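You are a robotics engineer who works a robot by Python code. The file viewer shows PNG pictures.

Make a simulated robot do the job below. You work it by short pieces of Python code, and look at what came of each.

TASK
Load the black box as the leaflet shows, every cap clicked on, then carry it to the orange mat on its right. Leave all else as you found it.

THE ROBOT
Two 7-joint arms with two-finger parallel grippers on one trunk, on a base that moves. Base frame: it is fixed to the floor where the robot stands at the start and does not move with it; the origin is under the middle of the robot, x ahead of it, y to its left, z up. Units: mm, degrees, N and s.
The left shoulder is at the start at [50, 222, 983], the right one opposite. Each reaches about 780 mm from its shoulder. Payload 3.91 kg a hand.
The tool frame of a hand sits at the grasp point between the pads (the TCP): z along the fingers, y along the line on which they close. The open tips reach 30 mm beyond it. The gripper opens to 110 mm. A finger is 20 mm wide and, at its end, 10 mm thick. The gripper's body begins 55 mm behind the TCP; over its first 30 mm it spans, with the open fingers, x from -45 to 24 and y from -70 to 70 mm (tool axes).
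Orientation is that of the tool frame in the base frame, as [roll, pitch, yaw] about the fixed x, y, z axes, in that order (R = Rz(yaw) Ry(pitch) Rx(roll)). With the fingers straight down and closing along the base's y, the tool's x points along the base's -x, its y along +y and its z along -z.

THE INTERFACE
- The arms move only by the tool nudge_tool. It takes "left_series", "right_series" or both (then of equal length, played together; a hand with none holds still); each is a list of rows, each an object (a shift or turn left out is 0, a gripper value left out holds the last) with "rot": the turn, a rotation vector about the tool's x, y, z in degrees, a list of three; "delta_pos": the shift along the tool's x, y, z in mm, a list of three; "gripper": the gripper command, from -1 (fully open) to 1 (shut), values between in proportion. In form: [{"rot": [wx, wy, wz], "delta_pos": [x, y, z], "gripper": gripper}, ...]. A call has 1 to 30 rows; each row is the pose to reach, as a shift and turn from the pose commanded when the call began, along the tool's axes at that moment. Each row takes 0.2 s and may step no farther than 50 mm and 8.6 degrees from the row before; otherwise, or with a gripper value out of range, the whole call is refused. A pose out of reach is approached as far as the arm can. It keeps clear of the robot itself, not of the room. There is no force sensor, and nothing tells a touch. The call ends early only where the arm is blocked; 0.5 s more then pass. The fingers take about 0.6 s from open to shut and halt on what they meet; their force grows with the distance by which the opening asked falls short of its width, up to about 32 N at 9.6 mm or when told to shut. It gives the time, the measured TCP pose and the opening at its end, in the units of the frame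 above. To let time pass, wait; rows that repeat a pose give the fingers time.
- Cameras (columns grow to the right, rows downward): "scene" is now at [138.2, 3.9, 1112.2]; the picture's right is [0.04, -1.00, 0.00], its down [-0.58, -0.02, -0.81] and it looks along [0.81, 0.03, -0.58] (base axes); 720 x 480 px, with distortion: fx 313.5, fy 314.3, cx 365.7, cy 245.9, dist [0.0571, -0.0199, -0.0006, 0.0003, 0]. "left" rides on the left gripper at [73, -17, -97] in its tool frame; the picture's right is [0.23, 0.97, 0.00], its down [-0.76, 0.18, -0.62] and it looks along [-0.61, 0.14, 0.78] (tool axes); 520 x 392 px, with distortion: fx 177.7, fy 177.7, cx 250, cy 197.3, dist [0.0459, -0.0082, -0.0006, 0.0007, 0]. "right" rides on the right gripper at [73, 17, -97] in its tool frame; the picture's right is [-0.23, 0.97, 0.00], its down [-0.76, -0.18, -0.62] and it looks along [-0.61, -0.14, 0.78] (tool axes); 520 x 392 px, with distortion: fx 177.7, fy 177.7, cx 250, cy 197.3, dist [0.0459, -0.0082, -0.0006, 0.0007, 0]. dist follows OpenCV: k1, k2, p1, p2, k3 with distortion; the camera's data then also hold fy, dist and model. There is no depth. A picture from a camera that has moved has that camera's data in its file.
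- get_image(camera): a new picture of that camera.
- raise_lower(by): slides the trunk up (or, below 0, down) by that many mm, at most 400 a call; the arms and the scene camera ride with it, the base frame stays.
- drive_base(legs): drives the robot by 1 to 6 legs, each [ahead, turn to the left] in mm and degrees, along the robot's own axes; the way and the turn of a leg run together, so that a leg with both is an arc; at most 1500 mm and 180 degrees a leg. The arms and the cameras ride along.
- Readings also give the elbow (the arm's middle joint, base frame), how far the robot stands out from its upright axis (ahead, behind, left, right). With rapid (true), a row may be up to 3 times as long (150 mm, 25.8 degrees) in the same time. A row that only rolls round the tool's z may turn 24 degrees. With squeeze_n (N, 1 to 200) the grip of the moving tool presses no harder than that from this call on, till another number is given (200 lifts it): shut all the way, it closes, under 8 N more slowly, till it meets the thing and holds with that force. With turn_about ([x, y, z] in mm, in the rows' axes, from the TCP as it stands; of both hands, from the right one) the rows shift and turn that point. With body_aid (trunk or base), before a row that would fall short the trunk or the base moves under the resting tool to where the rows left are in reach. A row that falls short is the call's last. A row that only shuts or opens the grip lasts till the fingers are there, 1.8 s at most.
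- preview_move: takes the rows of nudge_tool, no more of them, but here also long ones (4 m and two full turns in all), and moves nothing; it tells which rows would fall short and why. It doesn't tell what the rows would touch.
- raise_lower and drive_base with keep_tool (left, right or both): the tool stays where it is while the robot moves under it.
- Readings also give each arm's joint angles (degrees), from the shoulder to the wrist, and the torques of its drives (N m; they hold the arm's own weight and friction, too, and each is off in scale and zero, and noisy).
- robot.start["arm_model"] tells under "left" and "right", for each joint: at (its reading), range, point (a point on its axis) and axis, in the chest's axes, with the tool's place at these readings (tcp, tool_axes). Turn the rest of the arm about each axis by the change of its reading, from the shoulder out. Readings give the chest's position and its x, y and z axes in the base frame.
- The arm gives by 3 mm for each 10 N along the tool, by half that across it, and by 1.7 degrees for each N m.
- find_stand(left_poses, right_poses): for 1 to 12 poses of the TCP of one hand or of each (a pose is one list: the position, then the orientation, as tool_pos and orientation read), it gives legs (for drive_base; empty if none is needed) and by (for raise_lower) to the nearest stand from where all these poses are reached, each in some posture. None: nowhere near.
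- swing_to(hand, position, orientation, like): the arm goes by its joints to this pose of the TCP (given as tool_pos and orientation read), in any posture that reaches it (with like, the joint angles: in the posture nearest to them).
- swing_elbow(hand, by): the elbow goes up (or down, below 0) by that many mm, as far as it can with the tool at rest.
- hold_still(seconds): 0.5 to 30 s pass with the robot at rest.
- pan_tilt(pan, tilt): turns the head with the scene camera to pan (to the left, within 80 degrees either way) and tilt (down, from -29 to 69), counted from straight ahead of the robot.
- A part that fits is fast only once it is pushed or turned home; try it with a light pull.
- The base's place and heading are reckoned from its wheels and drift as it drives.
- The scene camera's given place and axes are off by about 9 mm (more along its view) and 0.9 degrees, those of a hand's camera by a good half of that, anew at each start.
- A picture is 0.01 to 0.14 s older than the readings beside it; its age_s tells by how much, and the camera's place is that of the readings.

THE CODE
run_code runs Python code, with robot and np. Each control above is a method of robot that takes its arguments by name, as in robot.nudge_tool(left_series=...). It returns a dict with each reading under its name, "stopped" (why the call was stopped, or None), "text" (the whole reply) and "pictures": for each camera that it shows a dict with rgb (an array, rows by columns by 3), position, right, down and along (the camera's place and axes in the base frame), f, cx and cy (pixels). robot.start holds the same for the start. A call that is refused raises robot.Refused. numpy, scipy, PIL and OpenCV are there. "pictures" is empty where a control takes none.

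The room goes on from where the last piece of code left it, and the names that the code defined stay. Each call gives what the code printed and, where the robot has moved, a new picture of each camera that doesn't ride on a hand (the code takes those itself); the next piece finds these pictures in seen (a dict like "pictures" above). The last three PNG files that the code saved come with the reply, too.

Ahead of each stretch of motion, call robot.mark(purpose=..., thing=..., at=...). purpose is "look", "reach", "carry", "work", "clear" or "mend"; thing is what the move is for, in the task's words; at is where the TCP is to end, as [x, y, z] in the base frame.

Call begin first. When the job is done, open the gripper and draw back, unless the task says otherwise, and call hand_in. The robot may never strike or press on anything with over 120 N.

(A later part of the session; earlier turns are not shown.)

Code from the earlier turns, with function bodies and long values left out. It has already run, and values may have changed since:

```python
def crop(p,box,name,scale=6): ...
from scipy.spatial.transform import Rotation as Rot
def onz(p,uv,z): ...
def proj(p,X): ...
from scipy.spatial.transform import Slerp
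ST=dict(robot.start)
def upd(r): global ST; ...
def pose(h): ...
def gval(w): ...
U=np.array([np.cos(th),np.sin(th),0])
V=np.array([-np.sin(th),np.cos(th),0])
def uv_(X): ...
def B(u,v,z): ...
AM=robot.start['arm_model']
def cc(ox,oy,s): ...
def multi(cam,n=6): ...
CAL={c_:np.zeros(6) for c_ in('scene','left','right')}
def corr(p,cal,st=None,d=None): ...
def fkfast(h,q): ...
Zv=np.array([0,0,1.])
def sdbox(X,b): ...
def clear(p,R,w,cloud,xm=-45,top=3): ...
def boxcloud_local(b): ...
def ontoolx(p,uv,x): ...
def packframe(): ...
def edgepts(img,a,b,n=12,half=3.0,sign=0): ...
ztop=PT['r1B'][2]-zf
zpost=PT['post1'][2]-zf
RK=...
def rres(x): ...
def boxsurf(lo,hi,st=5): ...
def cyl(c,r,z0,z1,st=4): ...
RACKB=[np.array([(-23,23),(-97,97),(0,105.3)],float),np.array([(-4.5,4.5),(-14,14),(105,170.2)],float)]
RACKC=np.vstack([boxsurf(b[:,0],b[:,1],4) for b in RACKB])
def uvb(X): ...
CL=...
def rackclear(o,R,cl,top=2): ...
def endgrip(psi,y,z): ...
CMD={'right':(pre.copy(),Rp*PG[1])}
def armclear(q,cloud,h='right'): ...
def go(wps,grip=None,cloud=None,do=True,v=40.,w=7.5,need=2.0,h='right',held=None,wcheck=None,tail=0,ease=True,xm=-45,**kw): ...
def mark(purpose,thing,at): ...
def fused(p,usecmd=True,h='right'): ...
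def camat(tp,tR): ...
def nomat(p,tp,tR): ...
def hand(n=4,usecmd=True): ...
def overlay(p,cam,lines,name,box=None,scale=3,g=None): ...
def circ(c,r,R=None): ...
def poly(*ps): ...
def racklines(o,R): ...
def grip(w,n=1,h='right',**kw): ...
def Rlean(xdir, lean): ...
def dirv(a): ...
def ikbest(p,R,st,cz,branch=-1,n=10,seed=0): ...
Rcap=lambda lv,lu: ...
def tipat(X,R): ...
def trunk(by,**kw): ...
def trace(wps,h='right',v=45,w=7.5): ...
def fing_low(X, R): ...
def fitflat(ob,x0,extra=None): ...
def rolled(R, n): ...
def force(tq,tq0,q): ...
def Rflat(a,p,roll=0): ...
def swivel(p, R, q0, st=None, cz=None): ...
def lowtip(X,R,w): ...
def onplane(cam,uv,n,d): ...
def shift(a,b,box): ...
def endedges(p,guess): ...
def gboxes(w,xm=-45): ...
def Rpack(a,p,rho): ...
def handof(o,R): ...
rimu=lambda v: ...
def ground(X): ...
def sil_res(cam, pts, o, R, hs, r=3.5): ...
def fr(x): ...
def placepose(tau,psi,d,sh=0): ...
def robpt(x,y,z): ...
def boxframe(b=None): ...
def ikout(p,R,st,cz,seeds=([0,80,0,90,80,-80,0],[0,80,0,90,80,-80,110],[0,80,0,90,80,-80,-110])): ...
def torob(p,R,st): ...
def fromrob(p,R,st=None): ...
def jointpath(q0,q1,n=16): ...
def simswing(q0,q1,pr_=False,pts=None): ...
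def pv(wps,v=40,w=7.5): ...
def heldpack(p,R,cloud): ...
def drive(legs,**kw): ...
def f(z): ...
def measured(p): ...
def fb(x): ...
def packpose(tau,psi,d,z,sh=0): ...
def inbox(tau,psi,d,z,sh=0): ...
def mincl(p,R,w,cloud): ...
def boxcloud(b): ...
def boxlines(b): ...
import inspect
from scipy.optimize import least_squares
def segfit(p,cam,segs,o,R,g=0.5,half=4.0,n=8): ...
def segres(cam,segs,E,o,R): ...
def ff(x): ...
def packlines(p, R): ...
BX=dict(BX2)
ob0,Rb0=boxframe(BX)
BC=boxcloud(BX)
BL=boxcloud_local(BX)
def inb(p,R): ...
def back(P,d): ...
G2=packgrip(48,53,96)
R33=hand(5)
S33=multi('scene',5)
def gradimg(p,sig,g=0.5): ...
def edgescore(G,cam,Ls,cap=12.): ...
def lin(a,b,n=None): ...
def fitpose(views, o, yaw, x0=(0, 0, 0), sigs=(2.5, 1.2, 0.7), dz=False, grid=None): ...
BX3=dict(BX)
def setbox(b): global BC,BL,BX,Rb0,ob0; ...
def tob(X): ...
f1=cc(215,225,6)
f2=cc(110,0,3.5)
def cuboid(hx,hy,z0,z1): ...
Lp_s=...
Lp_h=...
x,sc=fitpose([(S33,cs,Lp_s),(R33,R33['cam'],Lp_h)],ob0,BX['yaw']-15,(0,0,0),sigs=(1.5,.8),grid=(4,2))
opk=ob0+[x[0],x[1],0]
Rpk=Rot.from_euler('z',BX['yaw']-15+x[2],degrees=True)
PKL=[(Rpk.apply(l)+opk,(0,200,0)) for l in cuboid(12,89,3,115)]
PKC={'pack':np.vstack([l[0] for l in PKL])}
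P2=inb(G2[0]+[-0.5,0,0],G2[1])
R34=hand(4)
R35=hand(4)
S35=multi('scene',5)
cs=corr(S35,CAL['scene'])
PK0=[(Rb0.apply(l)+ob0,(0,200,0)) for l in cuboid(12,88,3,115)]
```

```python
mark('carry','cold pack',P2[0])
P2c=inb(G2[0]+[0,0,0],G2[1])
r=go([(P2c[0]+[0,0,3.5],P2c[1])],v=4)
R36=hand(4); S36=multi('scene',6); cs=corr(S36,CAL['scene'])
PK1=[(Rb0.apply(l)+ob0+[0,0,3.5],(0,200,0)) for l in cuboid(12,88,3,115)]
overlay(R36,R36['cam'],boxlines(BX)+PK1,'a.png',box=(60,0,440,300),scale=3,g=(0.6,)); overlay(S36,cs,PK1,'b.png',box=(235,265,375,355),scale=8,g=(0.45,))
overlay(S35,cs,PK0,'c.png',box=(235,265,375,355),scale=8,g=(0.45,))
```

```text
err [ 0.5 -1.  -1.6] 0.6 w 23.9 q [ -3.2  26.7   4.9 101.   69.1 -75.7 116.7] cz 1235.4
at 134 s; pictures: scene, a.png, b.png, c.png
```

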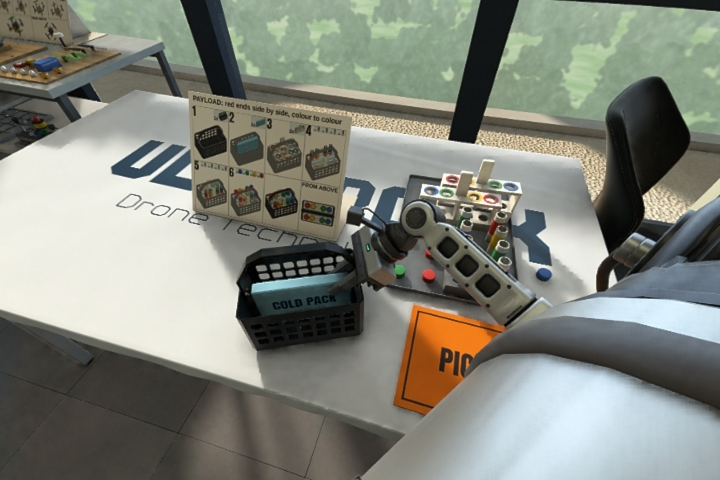

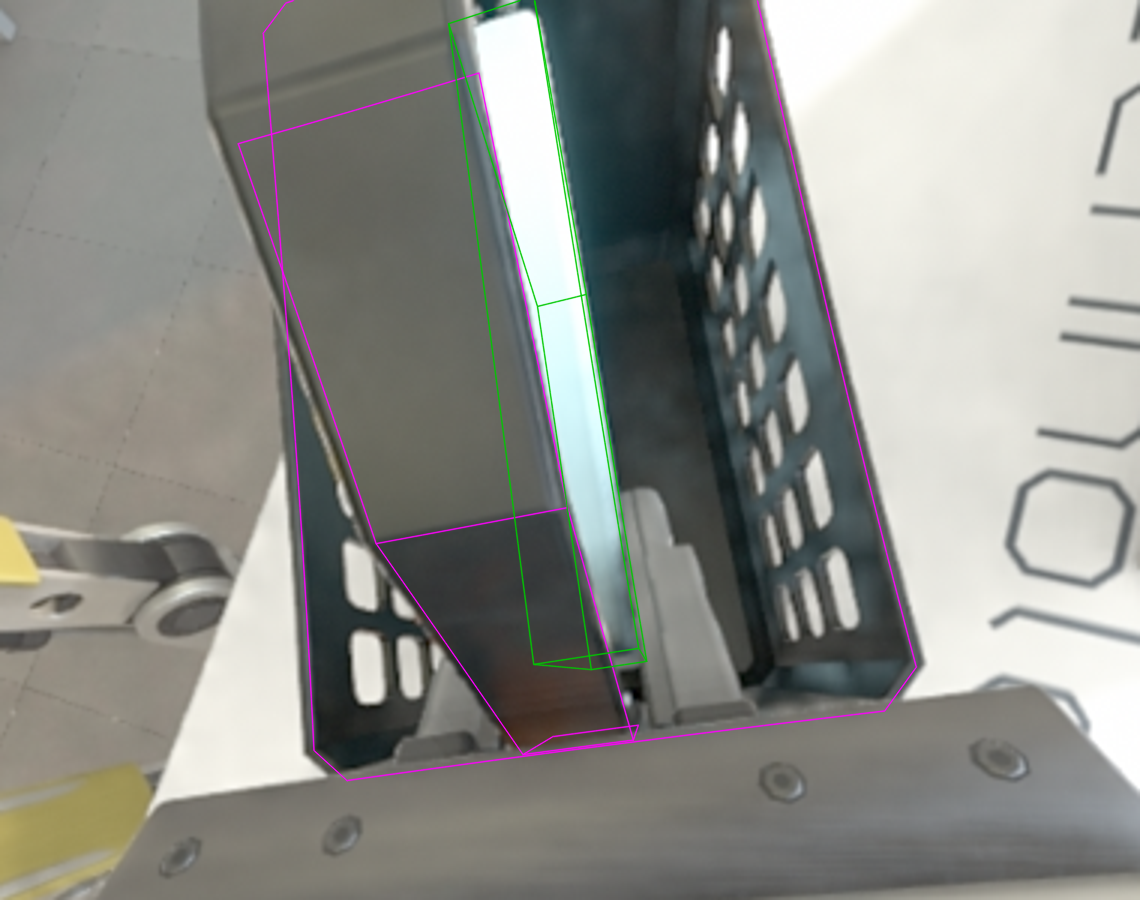

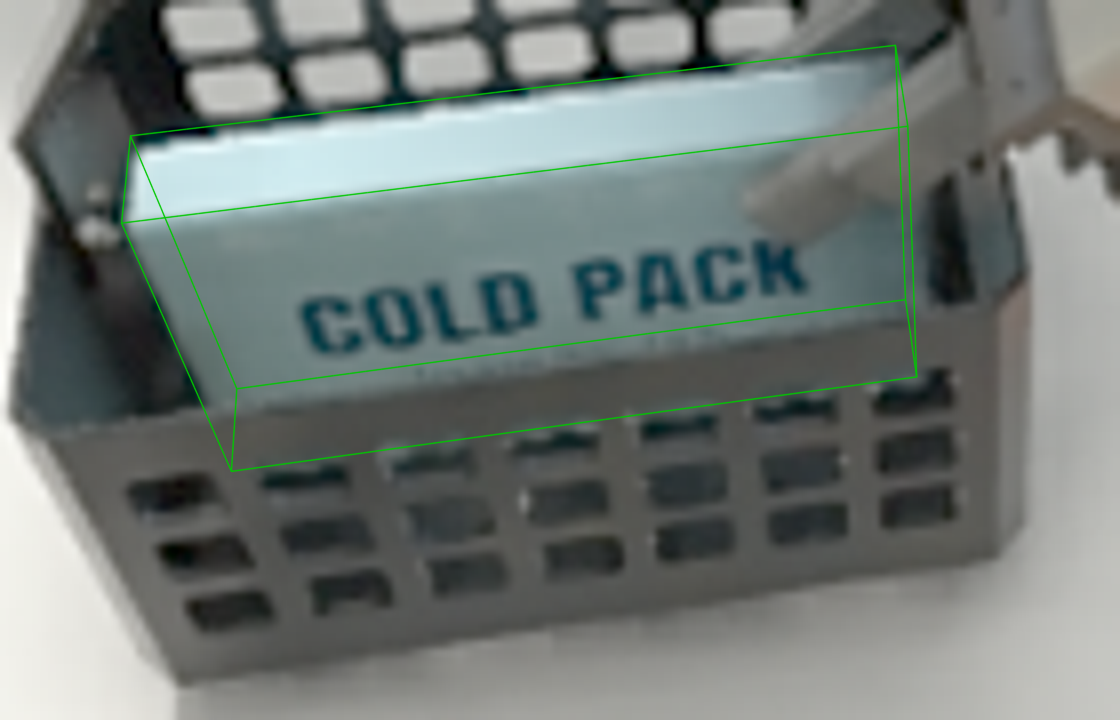

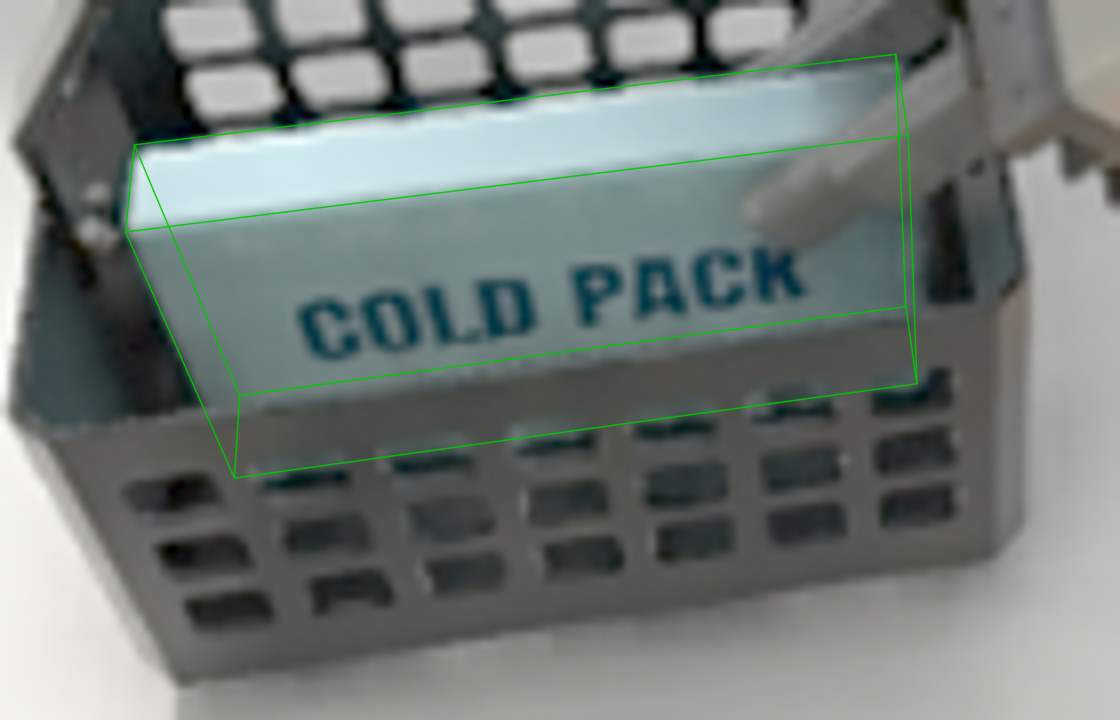

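```python
r=go([(P2c[0]+[0,0,-0.5],P2c[1])],v=4)
mark('clear','cold pack',back(P2c,90)[0])
grip(46)
S37=multi('scene',8); cs=corr(S37,CAL['scene']); R37=hand(3)
overlay(S37,cs,PK0,'c.png',box=(235,265,375,355),scale=6,g=(0.45,))
overlay(R37,R37['cam'],boxlines(BX)+PK0,'a.png',box=(60,0,440,300),scale=2.5,g=(0.6,))
crop(S37,(390,145,570,325),'b.png',6)
print(RACKB,[ (j['range']) for j in robot.start['arm_model']['right']['joints']] if 'joints' in robot.start['arm_model']['right'] else robot.start['arm_model']['right'].keys())
```

```text
err [-1.3 -0.8  0.5] 0.2 w 23.9 q [ -3.5  26.4   5.  100.7  69.4 -75.1 115.8] cz 1235.6
width 45.8
[array([[-23. ,  23. ],
       [-97. ,  97. ],
       [  0. , 105.3]]), array([[ -4.5,   4.5],
       [-14. ,  14. ],
       [105. , 170.2]])] dict_keys(['at', 'range', 'point', 'axis', 'slides', 'tcp', 'tool_axes', '_a', '_p', '_K', '_t', '_A'])
at 136 s; pictures: scene, c.png, a.png, b.png
```

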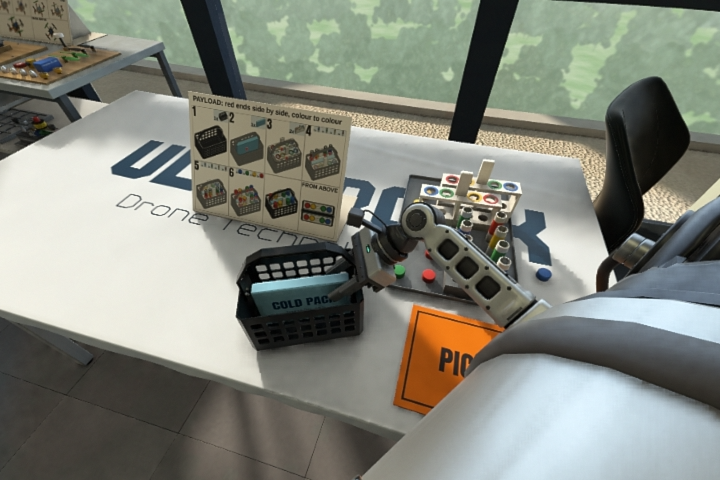

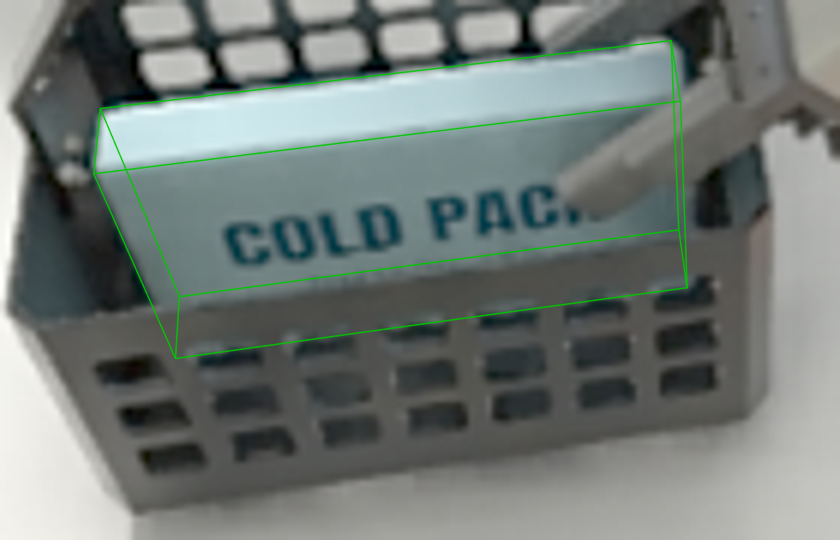

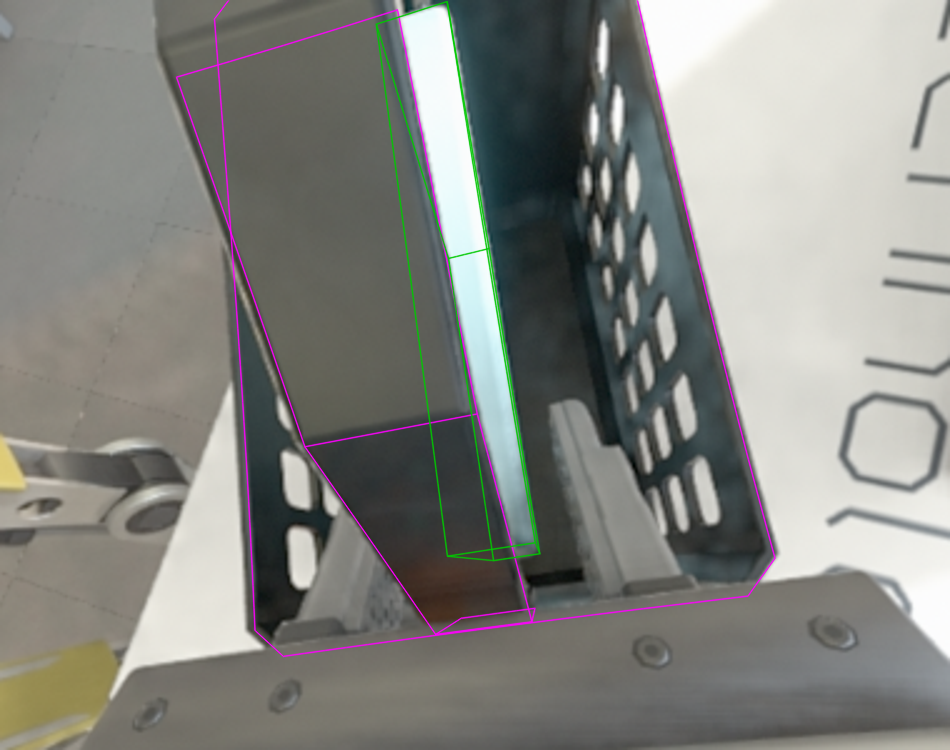

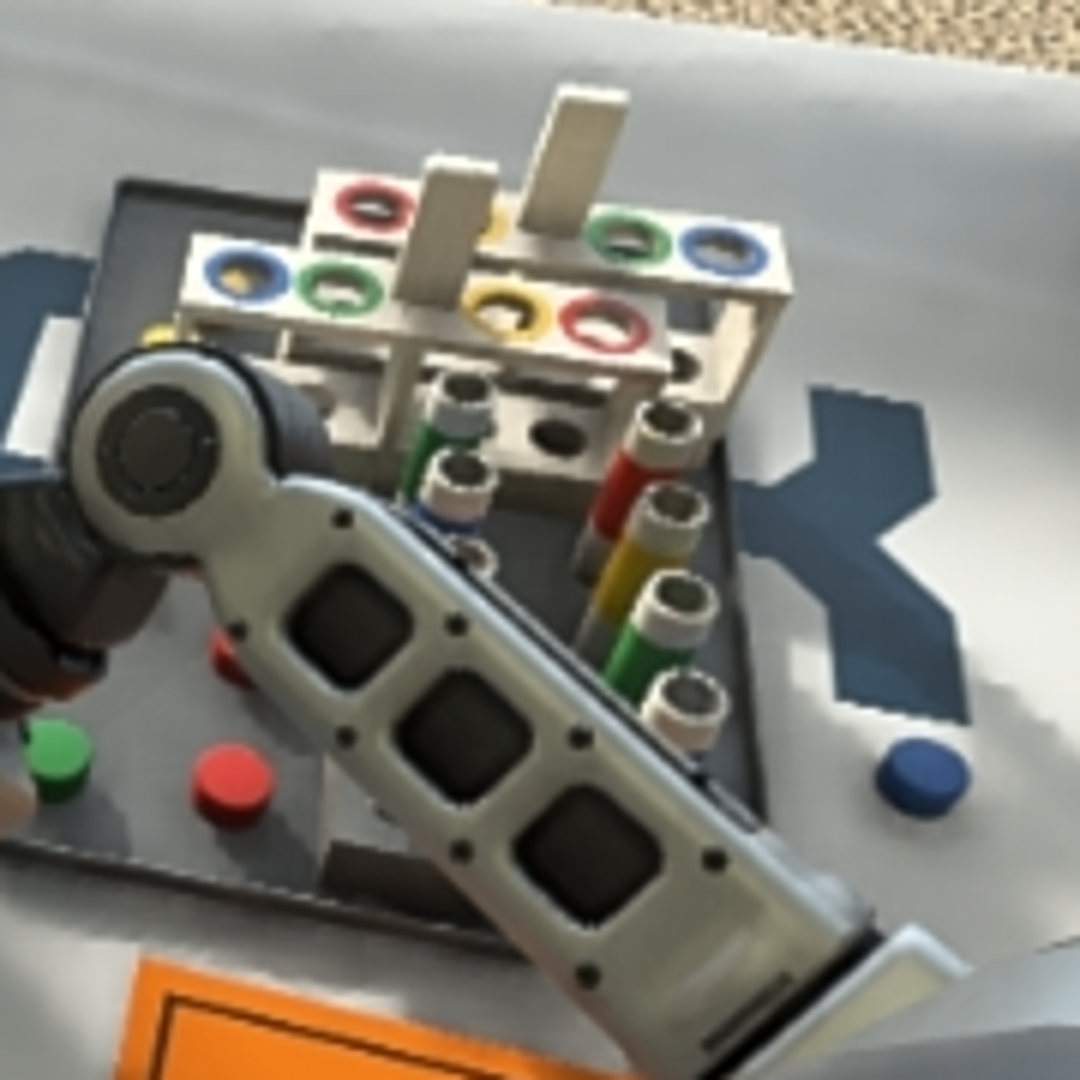

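```python
f1=cc(390,145,6); ZT=754.3
def rackfit(cam,pts,z0=ZT,x0=None):
    def res(x):
        R=Rot.from_euler('z',x[2],degrees=True); return np.concatenate([proj(cam,np.atleast_2d(R.apply(RK[k])+[x[0],x[1],z0]))[0]-q for k,q in pts.items()])
    best=min([least_squares(res,[*B(900,300,0)[:2],a]) for a in(-24,156)],key=lambda s:s.cost); print(uv_(np.r_[best.x[:2],0])[:2],'yaw_t',best.x[2]+23.8,'rms',np.sqrt(2*best.cost/len(best.fun)))
    return np.r_[best.x[:2],z0],Rot.from_euler('z',best.x[2],degrees=True)
K1=rackfit(cs,{k:np.array(f1(*q)) for k,q in dict(B=(247,274),G=(340,288),Y=(507,312),R=(605,324),post=(461,163)).items()})
K2=rackfit(cs,{k:np.array(f1(*q)) for k,q in dict(R=(375,206),G=(629,240),B=(724,250),post=(593,93)).items()})
overlay(S37,cs,racklines(*K1)+racklines(*K2),'a.png',box=(400,145,540,255),scale=8)
print(np.array(AM['right']['range']).T); print(uv_(ob0),BX['yaw']+23.8)
X_,A_,pts_,ax_=fkfast('right',ST['right_joint angles']); print(np.linalg.norm(X_-pts_[5]),np.linalg.norm(pts_[3]-pts_[1]),np.linalg.norm(pts_[5]-pts_[3]),pts_[1])
st=ST['robot x, y, heading']
for cz in(1235,1150):
  for nm,K in(('k1',K1),('k2',K2)):
    for a in(0,90,180,270):
        for ln in(0,10,20):
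            R=Rot.from_rotvec(-V*np.radians(ln))*Rlean(dirv(a),0)
            P=tipat(K[0]+[0,0,145],R); print(cz,nm,a,ln,ikout(*P,st,cz))
```

```text
[894.5 321.8] yaw_t -173.76991820516807 rms 0.21215706450571561
[960.8 277.9] yaw_t 6.603555876857136 rms 0.1635495713680617
[[ -66.  -23. -147.    2. -164. -115. -172.]
 [ 170.  147.  147.  144.  164.  115.  172.]]
[522.  571.6 750.9] 27.770595309908355
190.00007139461107 298.3247349318239 288.6959934950562 [  50.  -222.2    0. ]
1235 k1 0 0 ([60, 57, -51, 31, 70, -83, -154], 18, [630, 213, 1159])
1235 k1 0 10 ([47, 66, -45, 54, 68, -76, -140], 32, [622, 157, 1152])
1235 k1 0 20 ([36, 71, -41, 69, 61, -68, -128], 44, [614, 124, 1155])
1235 k1 90 0 ([56, 54, -33, 31, 56, -87, 114], 28, [626, 218, 1145])
1235 k1 90 10 ([38, 60, -24, 54, 55, -82, 127], 33, [614, 165, 1123])
1235 k1 90 20 ([23, 59, -9, 69, 44, -79, 134], 36, [596, 139, 1099])
1235 k1 180 0 ([58, 55, -40, 31, 62, -86, 25], 29, [628, 216, 1151])
1235 k1 180 10 ([42, 63, -35, 54, 62, -79, 39], 36, [619, 159, 1139])
1235 k1 180 20 ([30, 68, -31, 69, 57, -71, 50], 44, [610, 126, 1139])
1235 k1 270 0 ([57, 55, -39, 31, 61, -86, -65], 29, [628, 216, 1150])
1235 k1 270 10 ([44, 64, -39, 54, 64, -78, -51], 37, [620, 158, 1144])
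1235 k1 270 20 ([34, 70, -38, 69, 60, -69, -39], 46, [613, 125, 1150])
1235 k2 0 0 None
1235 k2 0 10 None
1235 k2 0 20 ([50, 65, -47, 41, 65, -64, -150], 22, [624, 165, 1154])
1235 k2 90 0 None
1235 k2 90 10 None
1235 k2 90 20 ([40, 55, -10, 41, 39, -72, 113], 39, [613, 183, 1116])
1235 k2 180 0 None
1235 k2 180 10 None
1235 k2 180 20 ([40, 56, -11, 41, 40, -72, 24], 39, [614, 182, 1117])
1235 k2 270 0 None
1235 k2 270 10 None
1235 k2 270 20 ([41, 58, -19, 41, 47, -70, -64], 39, [616, 176, 1126])
1150 k1 0 0 ([71, 63, -59, 40, 74, -93, -150], 22, [637, 192, 1112])
1150 k1 0 10 ([58, 71, -49, 60, 69, -86, -139], 29, [628, 146, 1101])
1150 k1 0 20 ([45, 76, -41, 74, 64, -79, -129], 36, [618, 115, 1100])
1150 k1 90 0 ([66, 61, -44, 40, 64, -96, 119], 19, [635, 197, 1098])
1150 k1 90 10 ([50, 67, -33, 60, 61, -91, 129], 24, [625, 152, 1081])
1150 k1 90 20 ([32, 68, -17, 74, 53, -87, 136], 28, [612, 125, 1062])
1150 k1 180 0 ([68, 62, -50, 40, 68, -95, 30], 20, [636, 195, 1104])
1150 k1 180 10 ([54, 69, -42, 60, 66, -88, 41], 27, [627, 148, 1093])
1150 k1 180 20 ([40, 74, -33, 74, 61, -81, 50], 34, [617, 117, 1089])
1150 k1 270 0 ([68, 62, -51, 40, 69, -94, -60], 21, [636, 195, 1105])
1150 k1 270 10 ([55, 70, -44, 60, 67, -88, -49], 27, [627, 148, 1095])
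1150 k1 270 20 ([43, 75, -38, 74, 63, -80, -39], 35, [618, 115, 1096])
1150 k2 0 0 None
1150 k2 0 10 ([78, 56, -53, 16, 61, -81, -166], 6, [638, 228, 1123])
1150 k2 0 20 ([58, 70, -48, 49, 64, -75, -148], 24, [628, 148, 1101])
1150 k2 90 0 None
1150 k2 90 10 ([74, 54, -24, 16, 35, -83, 101], 14, [637, 234, 1116])
1150 k2 90 20 ([48, 65, -22, 49, 49, -81, 118], 34, [624, 159, 1073])
1150 k2 180 0 None
1150 k2 180 10 ([74, 53, -23, 16, 34, -83, 11], 14, [637, 234, 1116])
1150 k2 180 20 ([51, 67, -32, 49, 55, -79, 30], 36, [626, 153, 1084])
1150 k2 270 0 None
1150 k2 270 10 ([74, 54, -31, 16, 41, -83, -78], 14, [638, 233, 1118])
1150 k2 270 20 ([53, 68, -38, 49, 59, -77, -59], 38, [627, 151, 1091])
at 136 s; pictures: a.png
```

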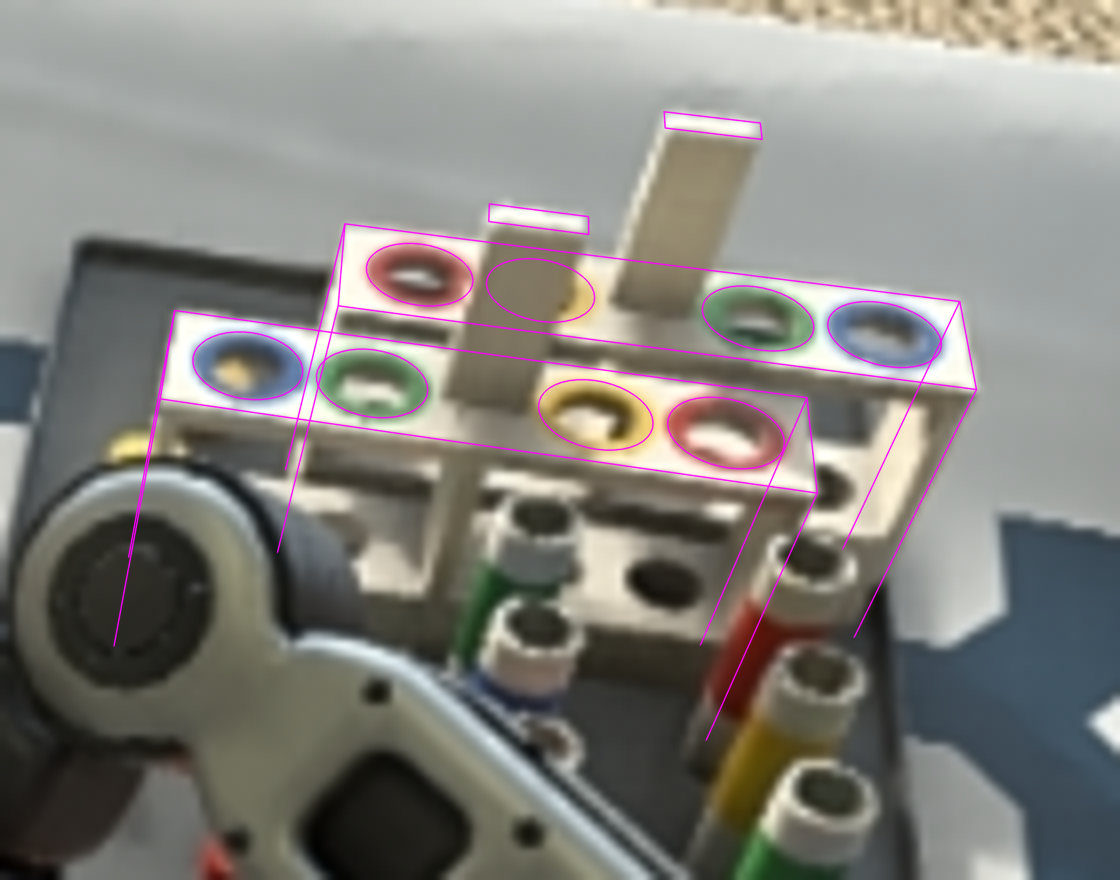

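```python
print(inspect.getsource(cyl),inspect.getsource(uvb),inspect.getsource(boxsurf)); print(type(RACKC),np.shape(RACKC)); print({k:np.shape(v) for k,v in CL.items()})
def rackcloud(K): return K[1].apply(RACKC)+K[0]
TU0={'Y1':(696,286),'R1':(743,289),'B1':(790,293),'G1':(837,297),'B2':(699,211),'G2':(746,213),'Y2':(795,215),'R2':(840,219)}
def cylB(X,r,z0,z1,n=14,dz=8):
    a=np.linspace(0,2*np.pi,n,endpoint=False); return np.array([[X[0]+r*np.cos(t),X[1]+r*np.sin(t),z] for t in a for z in np.r_[np.arange(z0,z1,dz),z1]])
LEAF=np.array([B(u_,v_,z_) for u_ in(790,830,870) for v_ in np.arange(580,1001,20) for z_ in np.arange(755,1021,15)])
SC={**BC,'pack':np.vstack([l[0] for l in PK0]),'leaf':LEAF,'k1':rackcloud(K1),'k2':rackcloud(K2),**{k:cylB(B(*v,0),12,787,864) for k,v in TU0.items()}}
GR1=(np.array([0,0,138+30.]),Rlean([0,-1,0],0))   # in the rack's frame, camera to the blue end
def onrack(K,G,up=0): return K[0]+K[1].apply(G[0])+[0,0,up],K[1]*G[1]
pre=onrack(K1,GR1,62); b90=back(P2c,88)
mid=(0.5*(b90[0]+pre[0])+[0,0,25],Slerp([0,1],Rot.concatenate([b90[1],pre[1]]))(0.55))
wps=[(*back(P2c,30),18),(*b90,32),mid,pre]
trace(wps); go(wps,grip=lambda s:46 if s<2 else 40,cloud=SC,do=False)
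```

```text
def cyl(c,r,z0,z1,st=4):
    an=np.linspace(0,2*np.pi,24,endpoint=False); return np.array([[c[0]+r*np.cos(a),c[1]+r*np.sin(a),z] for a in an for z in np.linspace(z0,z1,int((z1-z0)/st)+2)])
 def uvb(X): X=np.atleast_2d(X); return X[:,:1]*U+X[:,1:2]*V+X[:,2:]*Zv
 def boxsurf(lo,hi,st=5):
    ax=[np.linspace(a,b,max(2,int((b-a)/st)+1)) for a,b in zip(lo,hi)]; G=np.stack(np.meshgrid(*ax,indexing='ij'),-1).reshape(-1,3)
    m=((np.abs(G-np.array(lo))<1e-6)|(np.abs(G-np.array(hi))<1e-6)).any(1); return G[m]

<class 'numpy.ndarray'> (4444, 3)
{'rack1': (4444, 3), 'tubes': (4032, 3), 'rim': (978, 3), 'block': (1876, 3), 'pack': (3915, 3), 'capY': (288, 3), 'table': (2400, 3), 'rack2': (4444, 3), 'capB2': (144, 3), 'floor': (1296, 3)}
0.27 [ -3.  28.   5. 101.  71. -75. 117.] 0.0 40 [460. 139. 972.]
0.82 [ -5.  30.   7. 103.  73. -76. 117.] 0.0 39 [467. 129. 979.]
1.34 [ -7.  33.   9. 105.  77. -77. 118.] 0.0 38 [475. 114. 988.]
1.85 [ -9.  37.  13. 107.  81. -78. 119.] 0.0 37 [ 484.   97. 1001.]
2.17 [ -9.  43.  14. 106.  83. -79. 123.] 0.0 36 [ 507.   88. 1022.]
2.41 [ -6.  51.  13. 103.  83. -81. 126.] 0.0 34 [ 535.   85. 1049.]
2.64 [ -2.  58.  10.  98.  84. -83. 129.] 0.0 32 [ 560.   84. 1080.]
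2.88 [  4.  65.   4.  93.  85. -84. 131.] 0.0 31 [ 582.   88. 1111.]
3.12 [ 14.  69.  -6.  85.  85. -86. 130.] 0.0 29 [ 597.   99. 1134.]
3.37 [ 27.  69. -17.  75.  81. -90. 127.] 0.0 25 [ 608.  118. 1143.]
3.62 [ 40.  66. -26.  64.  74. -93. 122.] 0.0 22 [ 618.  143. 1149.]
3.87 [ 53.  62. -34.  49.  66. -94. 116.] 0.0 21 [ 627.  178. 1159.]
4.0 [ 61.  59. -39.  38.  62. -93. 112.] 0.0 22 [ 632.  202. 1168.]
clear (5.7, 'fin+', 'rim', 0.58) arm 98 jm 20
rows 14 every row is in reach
at 136 s; pictures: scene
```

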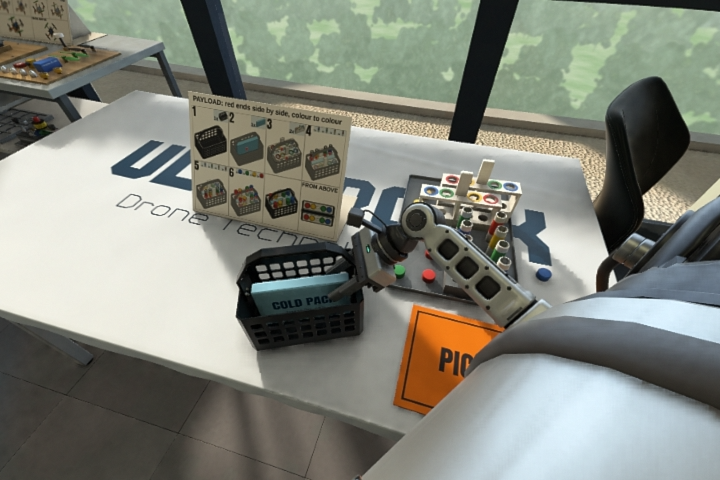

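```python
mark('reach','rack',onrack(K1,GR1)[0])
r=go(wps,grip=lambda s:46 if s<2 else 40,cloud=SC)
R38=hand(5); S38=multi('scene',6); cs=corr(S38,CAL['scene'])
overlay(R38,R38['cam'],racklines(*K1)+racklines(*K2),'a.png',box=(90,0,430,300),scale=3.5)
overlay(S38,cs,boxlines(BX)+PK0,'b.png',box=(215,225,395,365),scale=5,g=(0.6,))
```

```text
clear (5.7, 'fin+', 'rim', 0.58) arm 98 jm 20
err [-1.4 -1.4 -0.4] 0.6 w 39.8 q [ 54.8  54.7 -19.2  39.3  46.3 -97.7 108.5] cz 1235.5
at 140 s; pictures: scene, a.png, b.png
```

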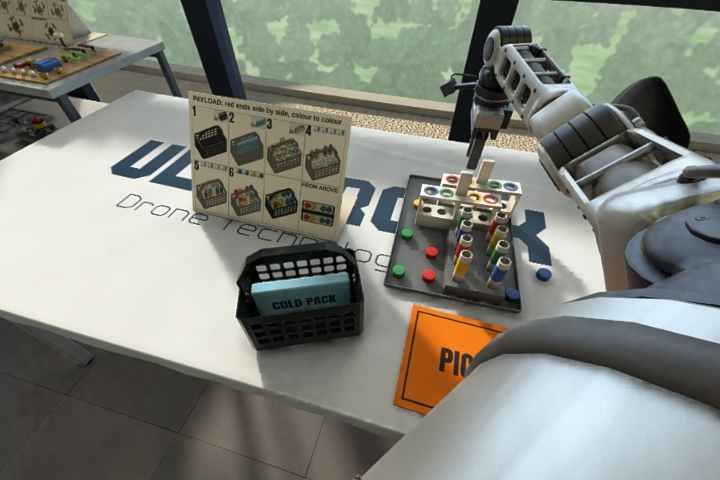

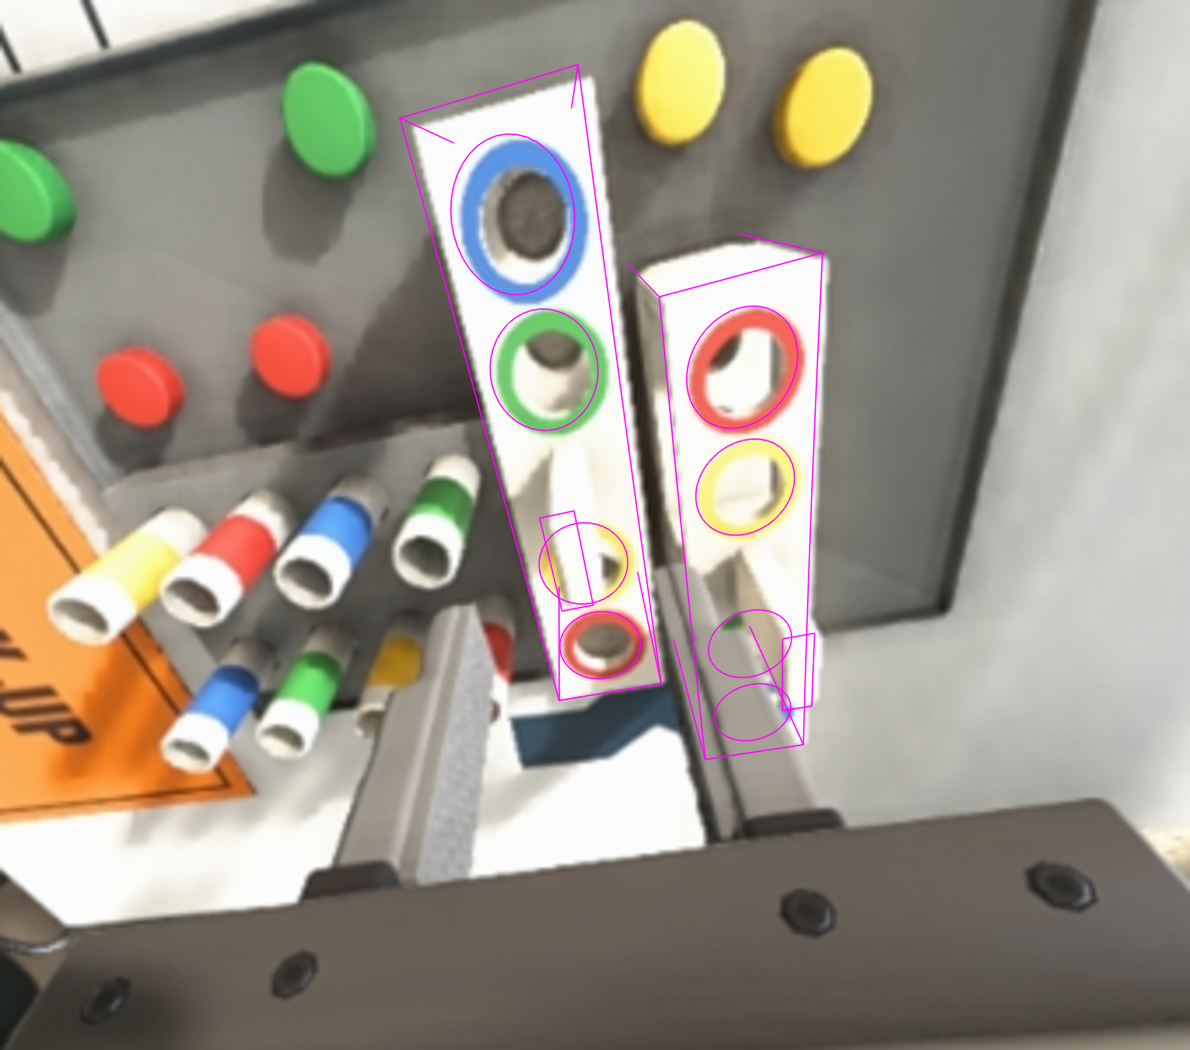

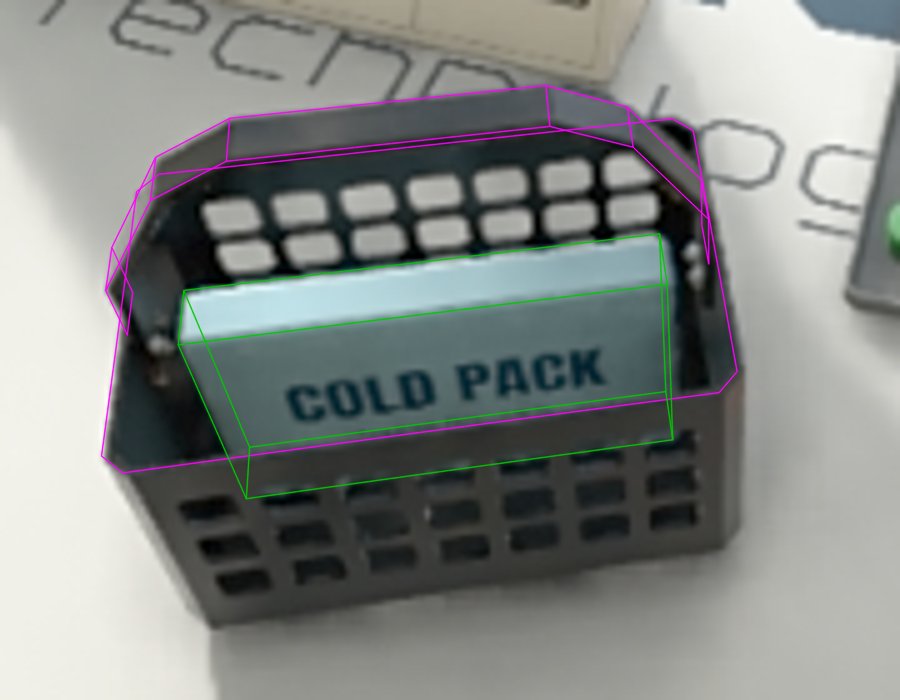

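```python
print(ztop,zpost)
def ringL(keys,r=17.3): return [np.array([[RK[k][0]+r*np.cos(t),RK[k][1]+r*np.sin(t),RK[k][2]] for t in np.linspace(0,2*np.pi,40)]) for k in keys]
def refit(K,views,dz=True,**kw):
    yaw=K[1].as_euler('xyz',degrees=True)[2]; x,sc=fitpose(views,K[0],yaw,dz=dz,**kw); Kn=(K[0]+[x[0],x[1],x[3] if dz else 0],Rot.from_euler('z',yaw+x[2],degrees=True)); print('d',np.round(x,2),'sc',round(sc,2),uv_(Kn[0]),round(yaw+x[2]+23.8,2)); return Kn
zt=RK['R'][2]
K1n=refit(K1,[(R38,R38['cam'],ringL('BGR'))],sigs=(2,1,.7))
K2n=refit(K2,[(R38,R38['cam'],ringL('RY'))],sigs=(2,1,.7))
K1m=refit(K1,[(R38,R38['cam'],ringL('BGR'))],sigs=(2,1,.7),dz=False)
K2m=refit(K2,[(R38,R38['cam'],ringL('RY'))],sigs=(2,1,.7),dz=False)
overlay(R38,R38['cam'],racklines(*K1n)+racklines(*K2n),'a.png',box=(180,10,350,230),scale=5,g=(2.0,))
print([m[0]-CMD['right'][0] for m in measured(R38)])
crop(S38,(380,160,570,320),'b.png',6)
```

```text
105.33602024541051 170.2033614276919
d [ 1.5 -2.6 -0.3 -2.1] sc 2.24 [896.9 320.  752.2] 185.94
d [ 0.8 -1.8 -0.1 -0.1] sc 1.98 [962.3 276.6 754.2] 6.48
d [ 1.6 -2.3 -0.3] sc 2.21 [896.9 320.3 754.3] 185.9
d [ 0.8 -1.8 -0.1] sc 1.98 [962.3 276.7 754.3] 6.53
[array([ 0.3, -0. , -0.5]), array([-1.4, -1.4, -0.4]), array([-0.5, -0.3, -1.1])]
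at 140 s; pictures: a.png, b.png
```

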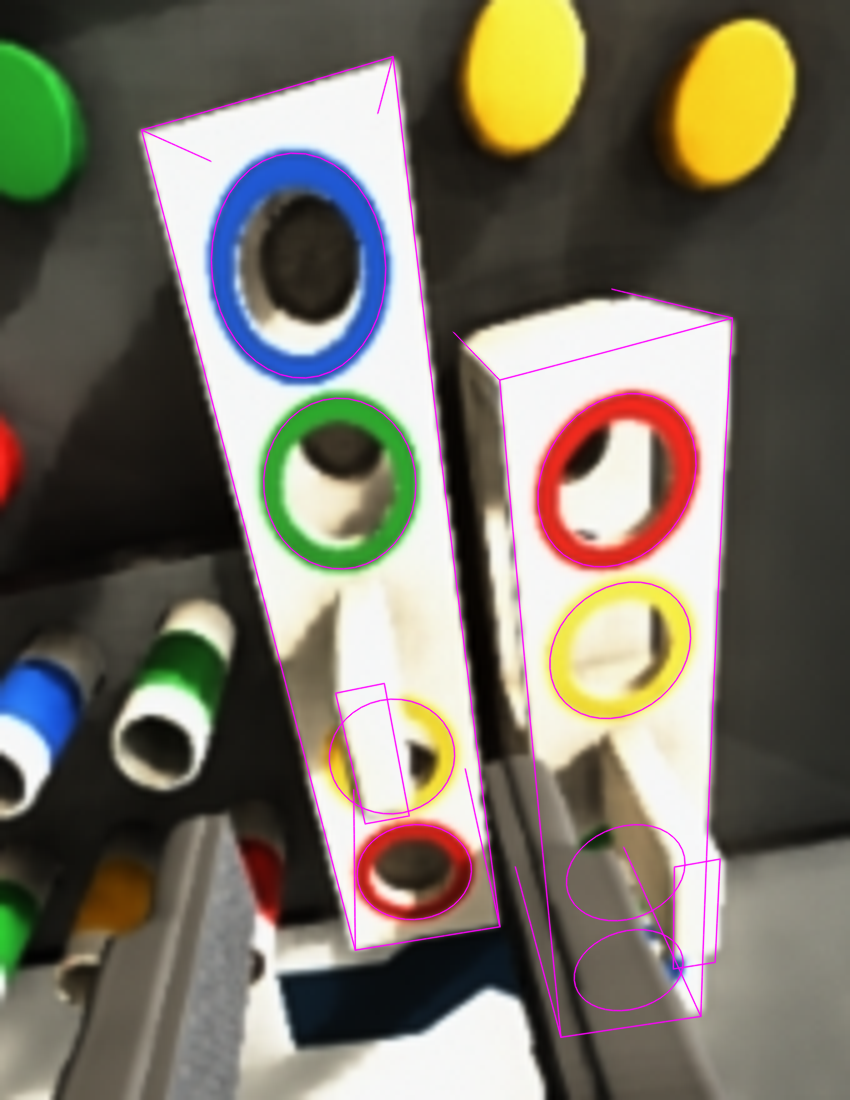

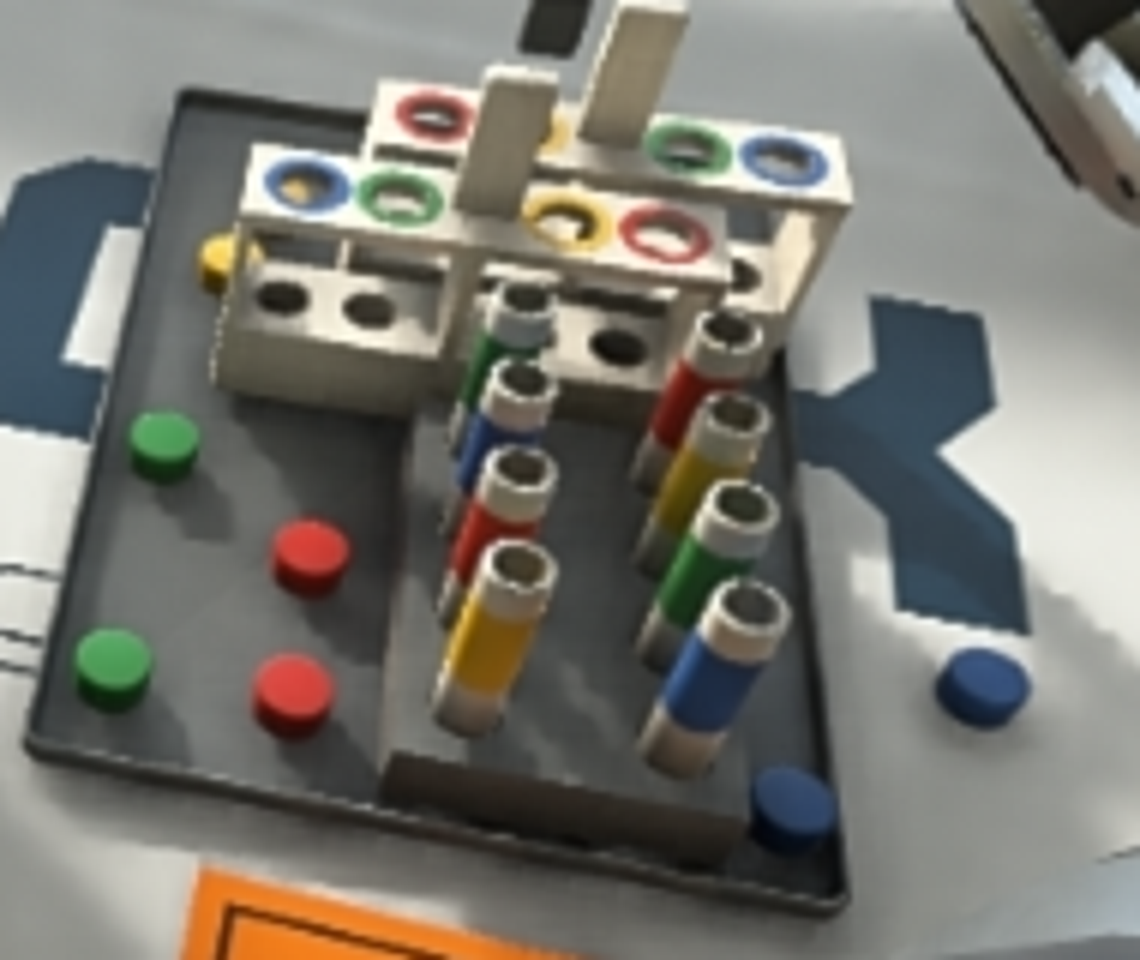

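```python
f1=cc(380,160,6); f2=cc(90,0,3.5)
hs=dict(Y1=(522,566),R1=(521,467),B1=(523,380),G1=(526,296),B2=(753,604),G2=(744,503),Y2=(735,412),R2=(731,328))
hh=dict(Y1=(78,620),R1=(192,598),B1=(305,580),G1=(423,560),B2=(188,755),G2=(283,740))
for k in hs:
    a1=onz(cs,f1(*hs[k]),864); print(k,uv_(a1),uv_(onz(R38['cam'],f2(*hh[k]),864)) if k in hh else '')
    TU0[k]=tuple(uv_(a1)[:2]+[2,-1.5])
K1=K1m; K2=K2m
SC.update({k:cylB(B(*v,0),12,787,864) for k,v in TU0.items()}); SC['k1']=rackcloud(K1); SC['k2']=rackcloud(K2)
RB=[np.array([(-23.5,23.5),(-97,97),(0,105.3)]),np.array([(-6,6),(-14,14),(105,170.2)])]
def heldrack(G):
    def fn(p,R,cloud):
        o=[]
        for n,X in cloud.items():
            Xl=G[1].apply(R.inv().apply(X-p))+G[0]; o.append((round(float(min(sdbox(Xl,b).min() for b in RB)),1),'rack',n))
        return min(o)
    return fn
def slot(x,z,y=0,yaw=0): return ob0+Rb0.apply([x,y,3+z]),Rb0*Rot.from_euler('z',yaw,degrees=True)
def turnpath(Pa,Pb,ang,n=4,bow=np.zeros(3)):
    # from Pa to Pb, turning by about ang round the vertical
    Rres=(Rot.from_euler('z',ang,degrees=True)*Pa[1]).inv()*Pb[1]; out=[]
    for t in np.linspace(0,1,n+1)[1:]:
        out.append((Pa[0]*(1-t)+Pb[0]*t+4*t*(1-t)*np.array(bow),Rot.from_euler('z',ang*t,degrees=True)*Pa[1]*Rot.from_rotvec(Rres.as_rotvec()*t)))
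    return out
Pg=onrack(K1,GR1); Pl=onrack(K1,GR1,140); Pl=(Pl[0]+B(-6,0,0)-B(0,0,0),Pl[1]); W2=onrack(slot(50,145),GR1)
SCx={k:v for k,v in SC.items() if k!='k1'}
_c=CMD['right']; 
go([Pg],cloud=SC,do=False,v=20)
CMD['right']=Pg; go([onrack(K1,GR1,110),Pl],cloud=SCx,held=heldrack(GR1),do=False,grip=11,v=30)
CMD['right']=Pl; wps=turnpath(Pl,W2,202,8,bow=B(-25,-10,15)-B(0,0,0)); trace(wps,w=20); go(wps,cloud=SCx,held=heldrack(GR1),do=False,grip=11,w=8.2)
CMD['right']=_c
```

```text
Y1 [698.  285.1 864. ] [699.3 285.7 864. ]
R1 [745.4 290.7 864. ] [747.1 291.1 864. ]
B1 [791.3 295.  864. ] [792.5 294.6 864. ]
G1 [839.8 299.3 864. ] [838.8 298.5 864. ]
B2 [706.5 211.  864. ] [707.  211.5 864. ]
G2 [753.4 215.5 864. ] [753.7 216.  864. ]
Y2 [799.7 220.3 864. ] 
R2 [846.8 223.6 864. ] 
clear (14.3, 'tip+', 'k1', 0.5) arm 133 jm 19
rows 5 every row is in reach
clear (13.1, 'rack', 'k2', 0.07) arm 158 jm 10
rows 6 every row is in reach
0.35 [  61.   61.  -27.   52.   54. -108.  109.] 0.0 7 [ 633.  191. 1176.]
1.04 [  59.   66.  -35.   65.   67. -107.  104.] 0.0 8 [ 631.  165. 1182.]
1.76 [  62.   70.  -45.   75.   76. -105.   96.] 0.0 10 [ 630.  153. 1193.]
2.49 [  67.   71.  -53.   83.   81. -104.   86.] 0.0 11 [ 631.  152. 1202.]
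3.23 [  72.   70.  -61.   89.   84. -102.   75.] 0.0 13 [ 633.  158. 1209.]
3.96 [  78.   68.  -68.   93.   86. -101.   64.] 0.0 14 [ 636.  171. 1216.]
4.7 [ 83.  65. -74.  95.  88. -99.  52.] 0.0 16 [ 639.  190. 1223.]
5.43 [ 87.  60. -80.  97.  90. -97.  39.] 0.0 18 [ 640.  212. 1231.]
6.16 [ 91.  55. -85.  96.  91. -95.  26.] 0.0 20 [ 639.  238. 1240.]
6.9 [ 93.  50. -89.  95.  92. -93.  11.] 0.0 22 [ 635.  266. 1247.]
7.63 [ 95.  44. -92.  92.  93. -91.  -4.] 0.0 24 [ 628.  297. 1253.]
8.0 [ 96.  41. -94.  90.  94. -90. -13.] 0.0 25 [ 623.  312. 1257.]
clear (-0.9, 'rack', 'handle', 6.94) arm 247 jm 7
NOT RUN
at 140 s; pictures: scene
```

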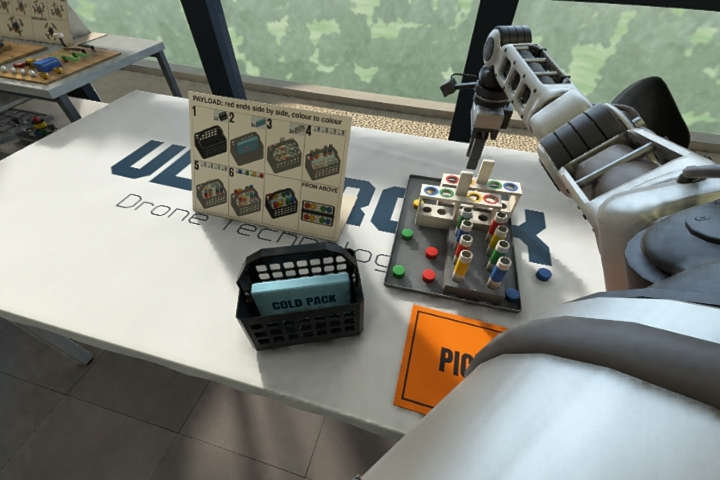

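```python
dB=lambda u_,v_,z_=0: u_*U+v_*V+z_*Zv
Pl=(onrack(K1,GR1,142)[0]+dB(-8,0),Pg[1]); Pa=(Pl[0]+dB(-35,22,6),Rot.from_euler('z',8,degrees=True)*Pl[1]); W1=onrack(slot(72,150,-45,-8),GR1); W2=onrack(slot(44,136),GR1)
carry1=[Pa]+turnpath(Pa,W1,186,6,bow=dB(-12,-8,10))+[W2]
_c=CMD['right']; CMD['right']=Pl
for nm in('handle','k2','leaf','rim'): go(carry1,cloud={nm:SCx[nm]},held=heldrack(GR1),do=False,grip=11,w=8.2)
CMD['right']=_c
r=go([(*Pg,20)],grip=34,cloud=SC)
r=upd(robot.nudge_tool(right_series=[{'gripper':gval(w_)} for w_ in(22,12)]+[{'gripper':1.0}])); print(ST['right_width'],pose('right')[0]-CMD['right'][0])
R39=hand(4); overlay(R39,R39['cam'],racklines(*K1),'a.png',box=(130,0,400,300),scale=3.5,g=(1.5,))
```

```text
clear (11.2, 'rack', 'handle', 8.0) arm 237 jm 5
right hand would fall short: row 24, 25, 26, 27 (row 24: joint 6, 7 at its end (1 is at the shoulder); short by 8.0 mm and 169.0 degrees; another posture of the arm reaches the last pose; with body_aid the robot looks for a place from which the rows are in reach)
NOT RUN
clear (45.0, 'rack', 'k2', 0.19) arm 287 jm 5
right hand would fall short: row 24, 25, 26, 27 (row 24: joint 6, 7 at its end (1 is at the shoulder); short by 8.0 mm and 169.0 degrees; another posture of the arm reaches the last pose; with body_aid the robot looks for a place from which the rows are in reach)
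NOT RUN
clear (46.9, 'rack', 'leaf', 4.6) arm 244 jm 5
right hand would fall short: row 24, 25, 26, 27 (row 24: joint 6, 7 at its end (1 is at the shoulder); short by 8.0 mm and 169.0 degrees; another posture of the arm reaches the last pose; with body_aid the robot looks for a place from which the rows are in reach)
NOT RUN
clear (18.1, 'rack', 'rim', 8.0) arm 322 jm 5
right hand would fall short: row 24, 25, 26, 27 (row 24: joint 6, 7 at its end (1 is at the shoulder); short by 8.0 mm and 169.0 degrees; another posture of the arm reaches the last pose; with body_aid the robot looks for a place from which the rows are in reach)
NOT RUN
clear (11.4, 'tip+', 'k1', 0.5) arm 133 jm 19
err [ 0.1  0.4 -0.4] 0.4 w 33.6 q [ 53.9  50.5 -19.4  28.5  44.6 -87.8 104.7] cz 1235.5
11.5 [ 0.   0.3 -0.3]
at 143 s; pictures: scene, a.png
```

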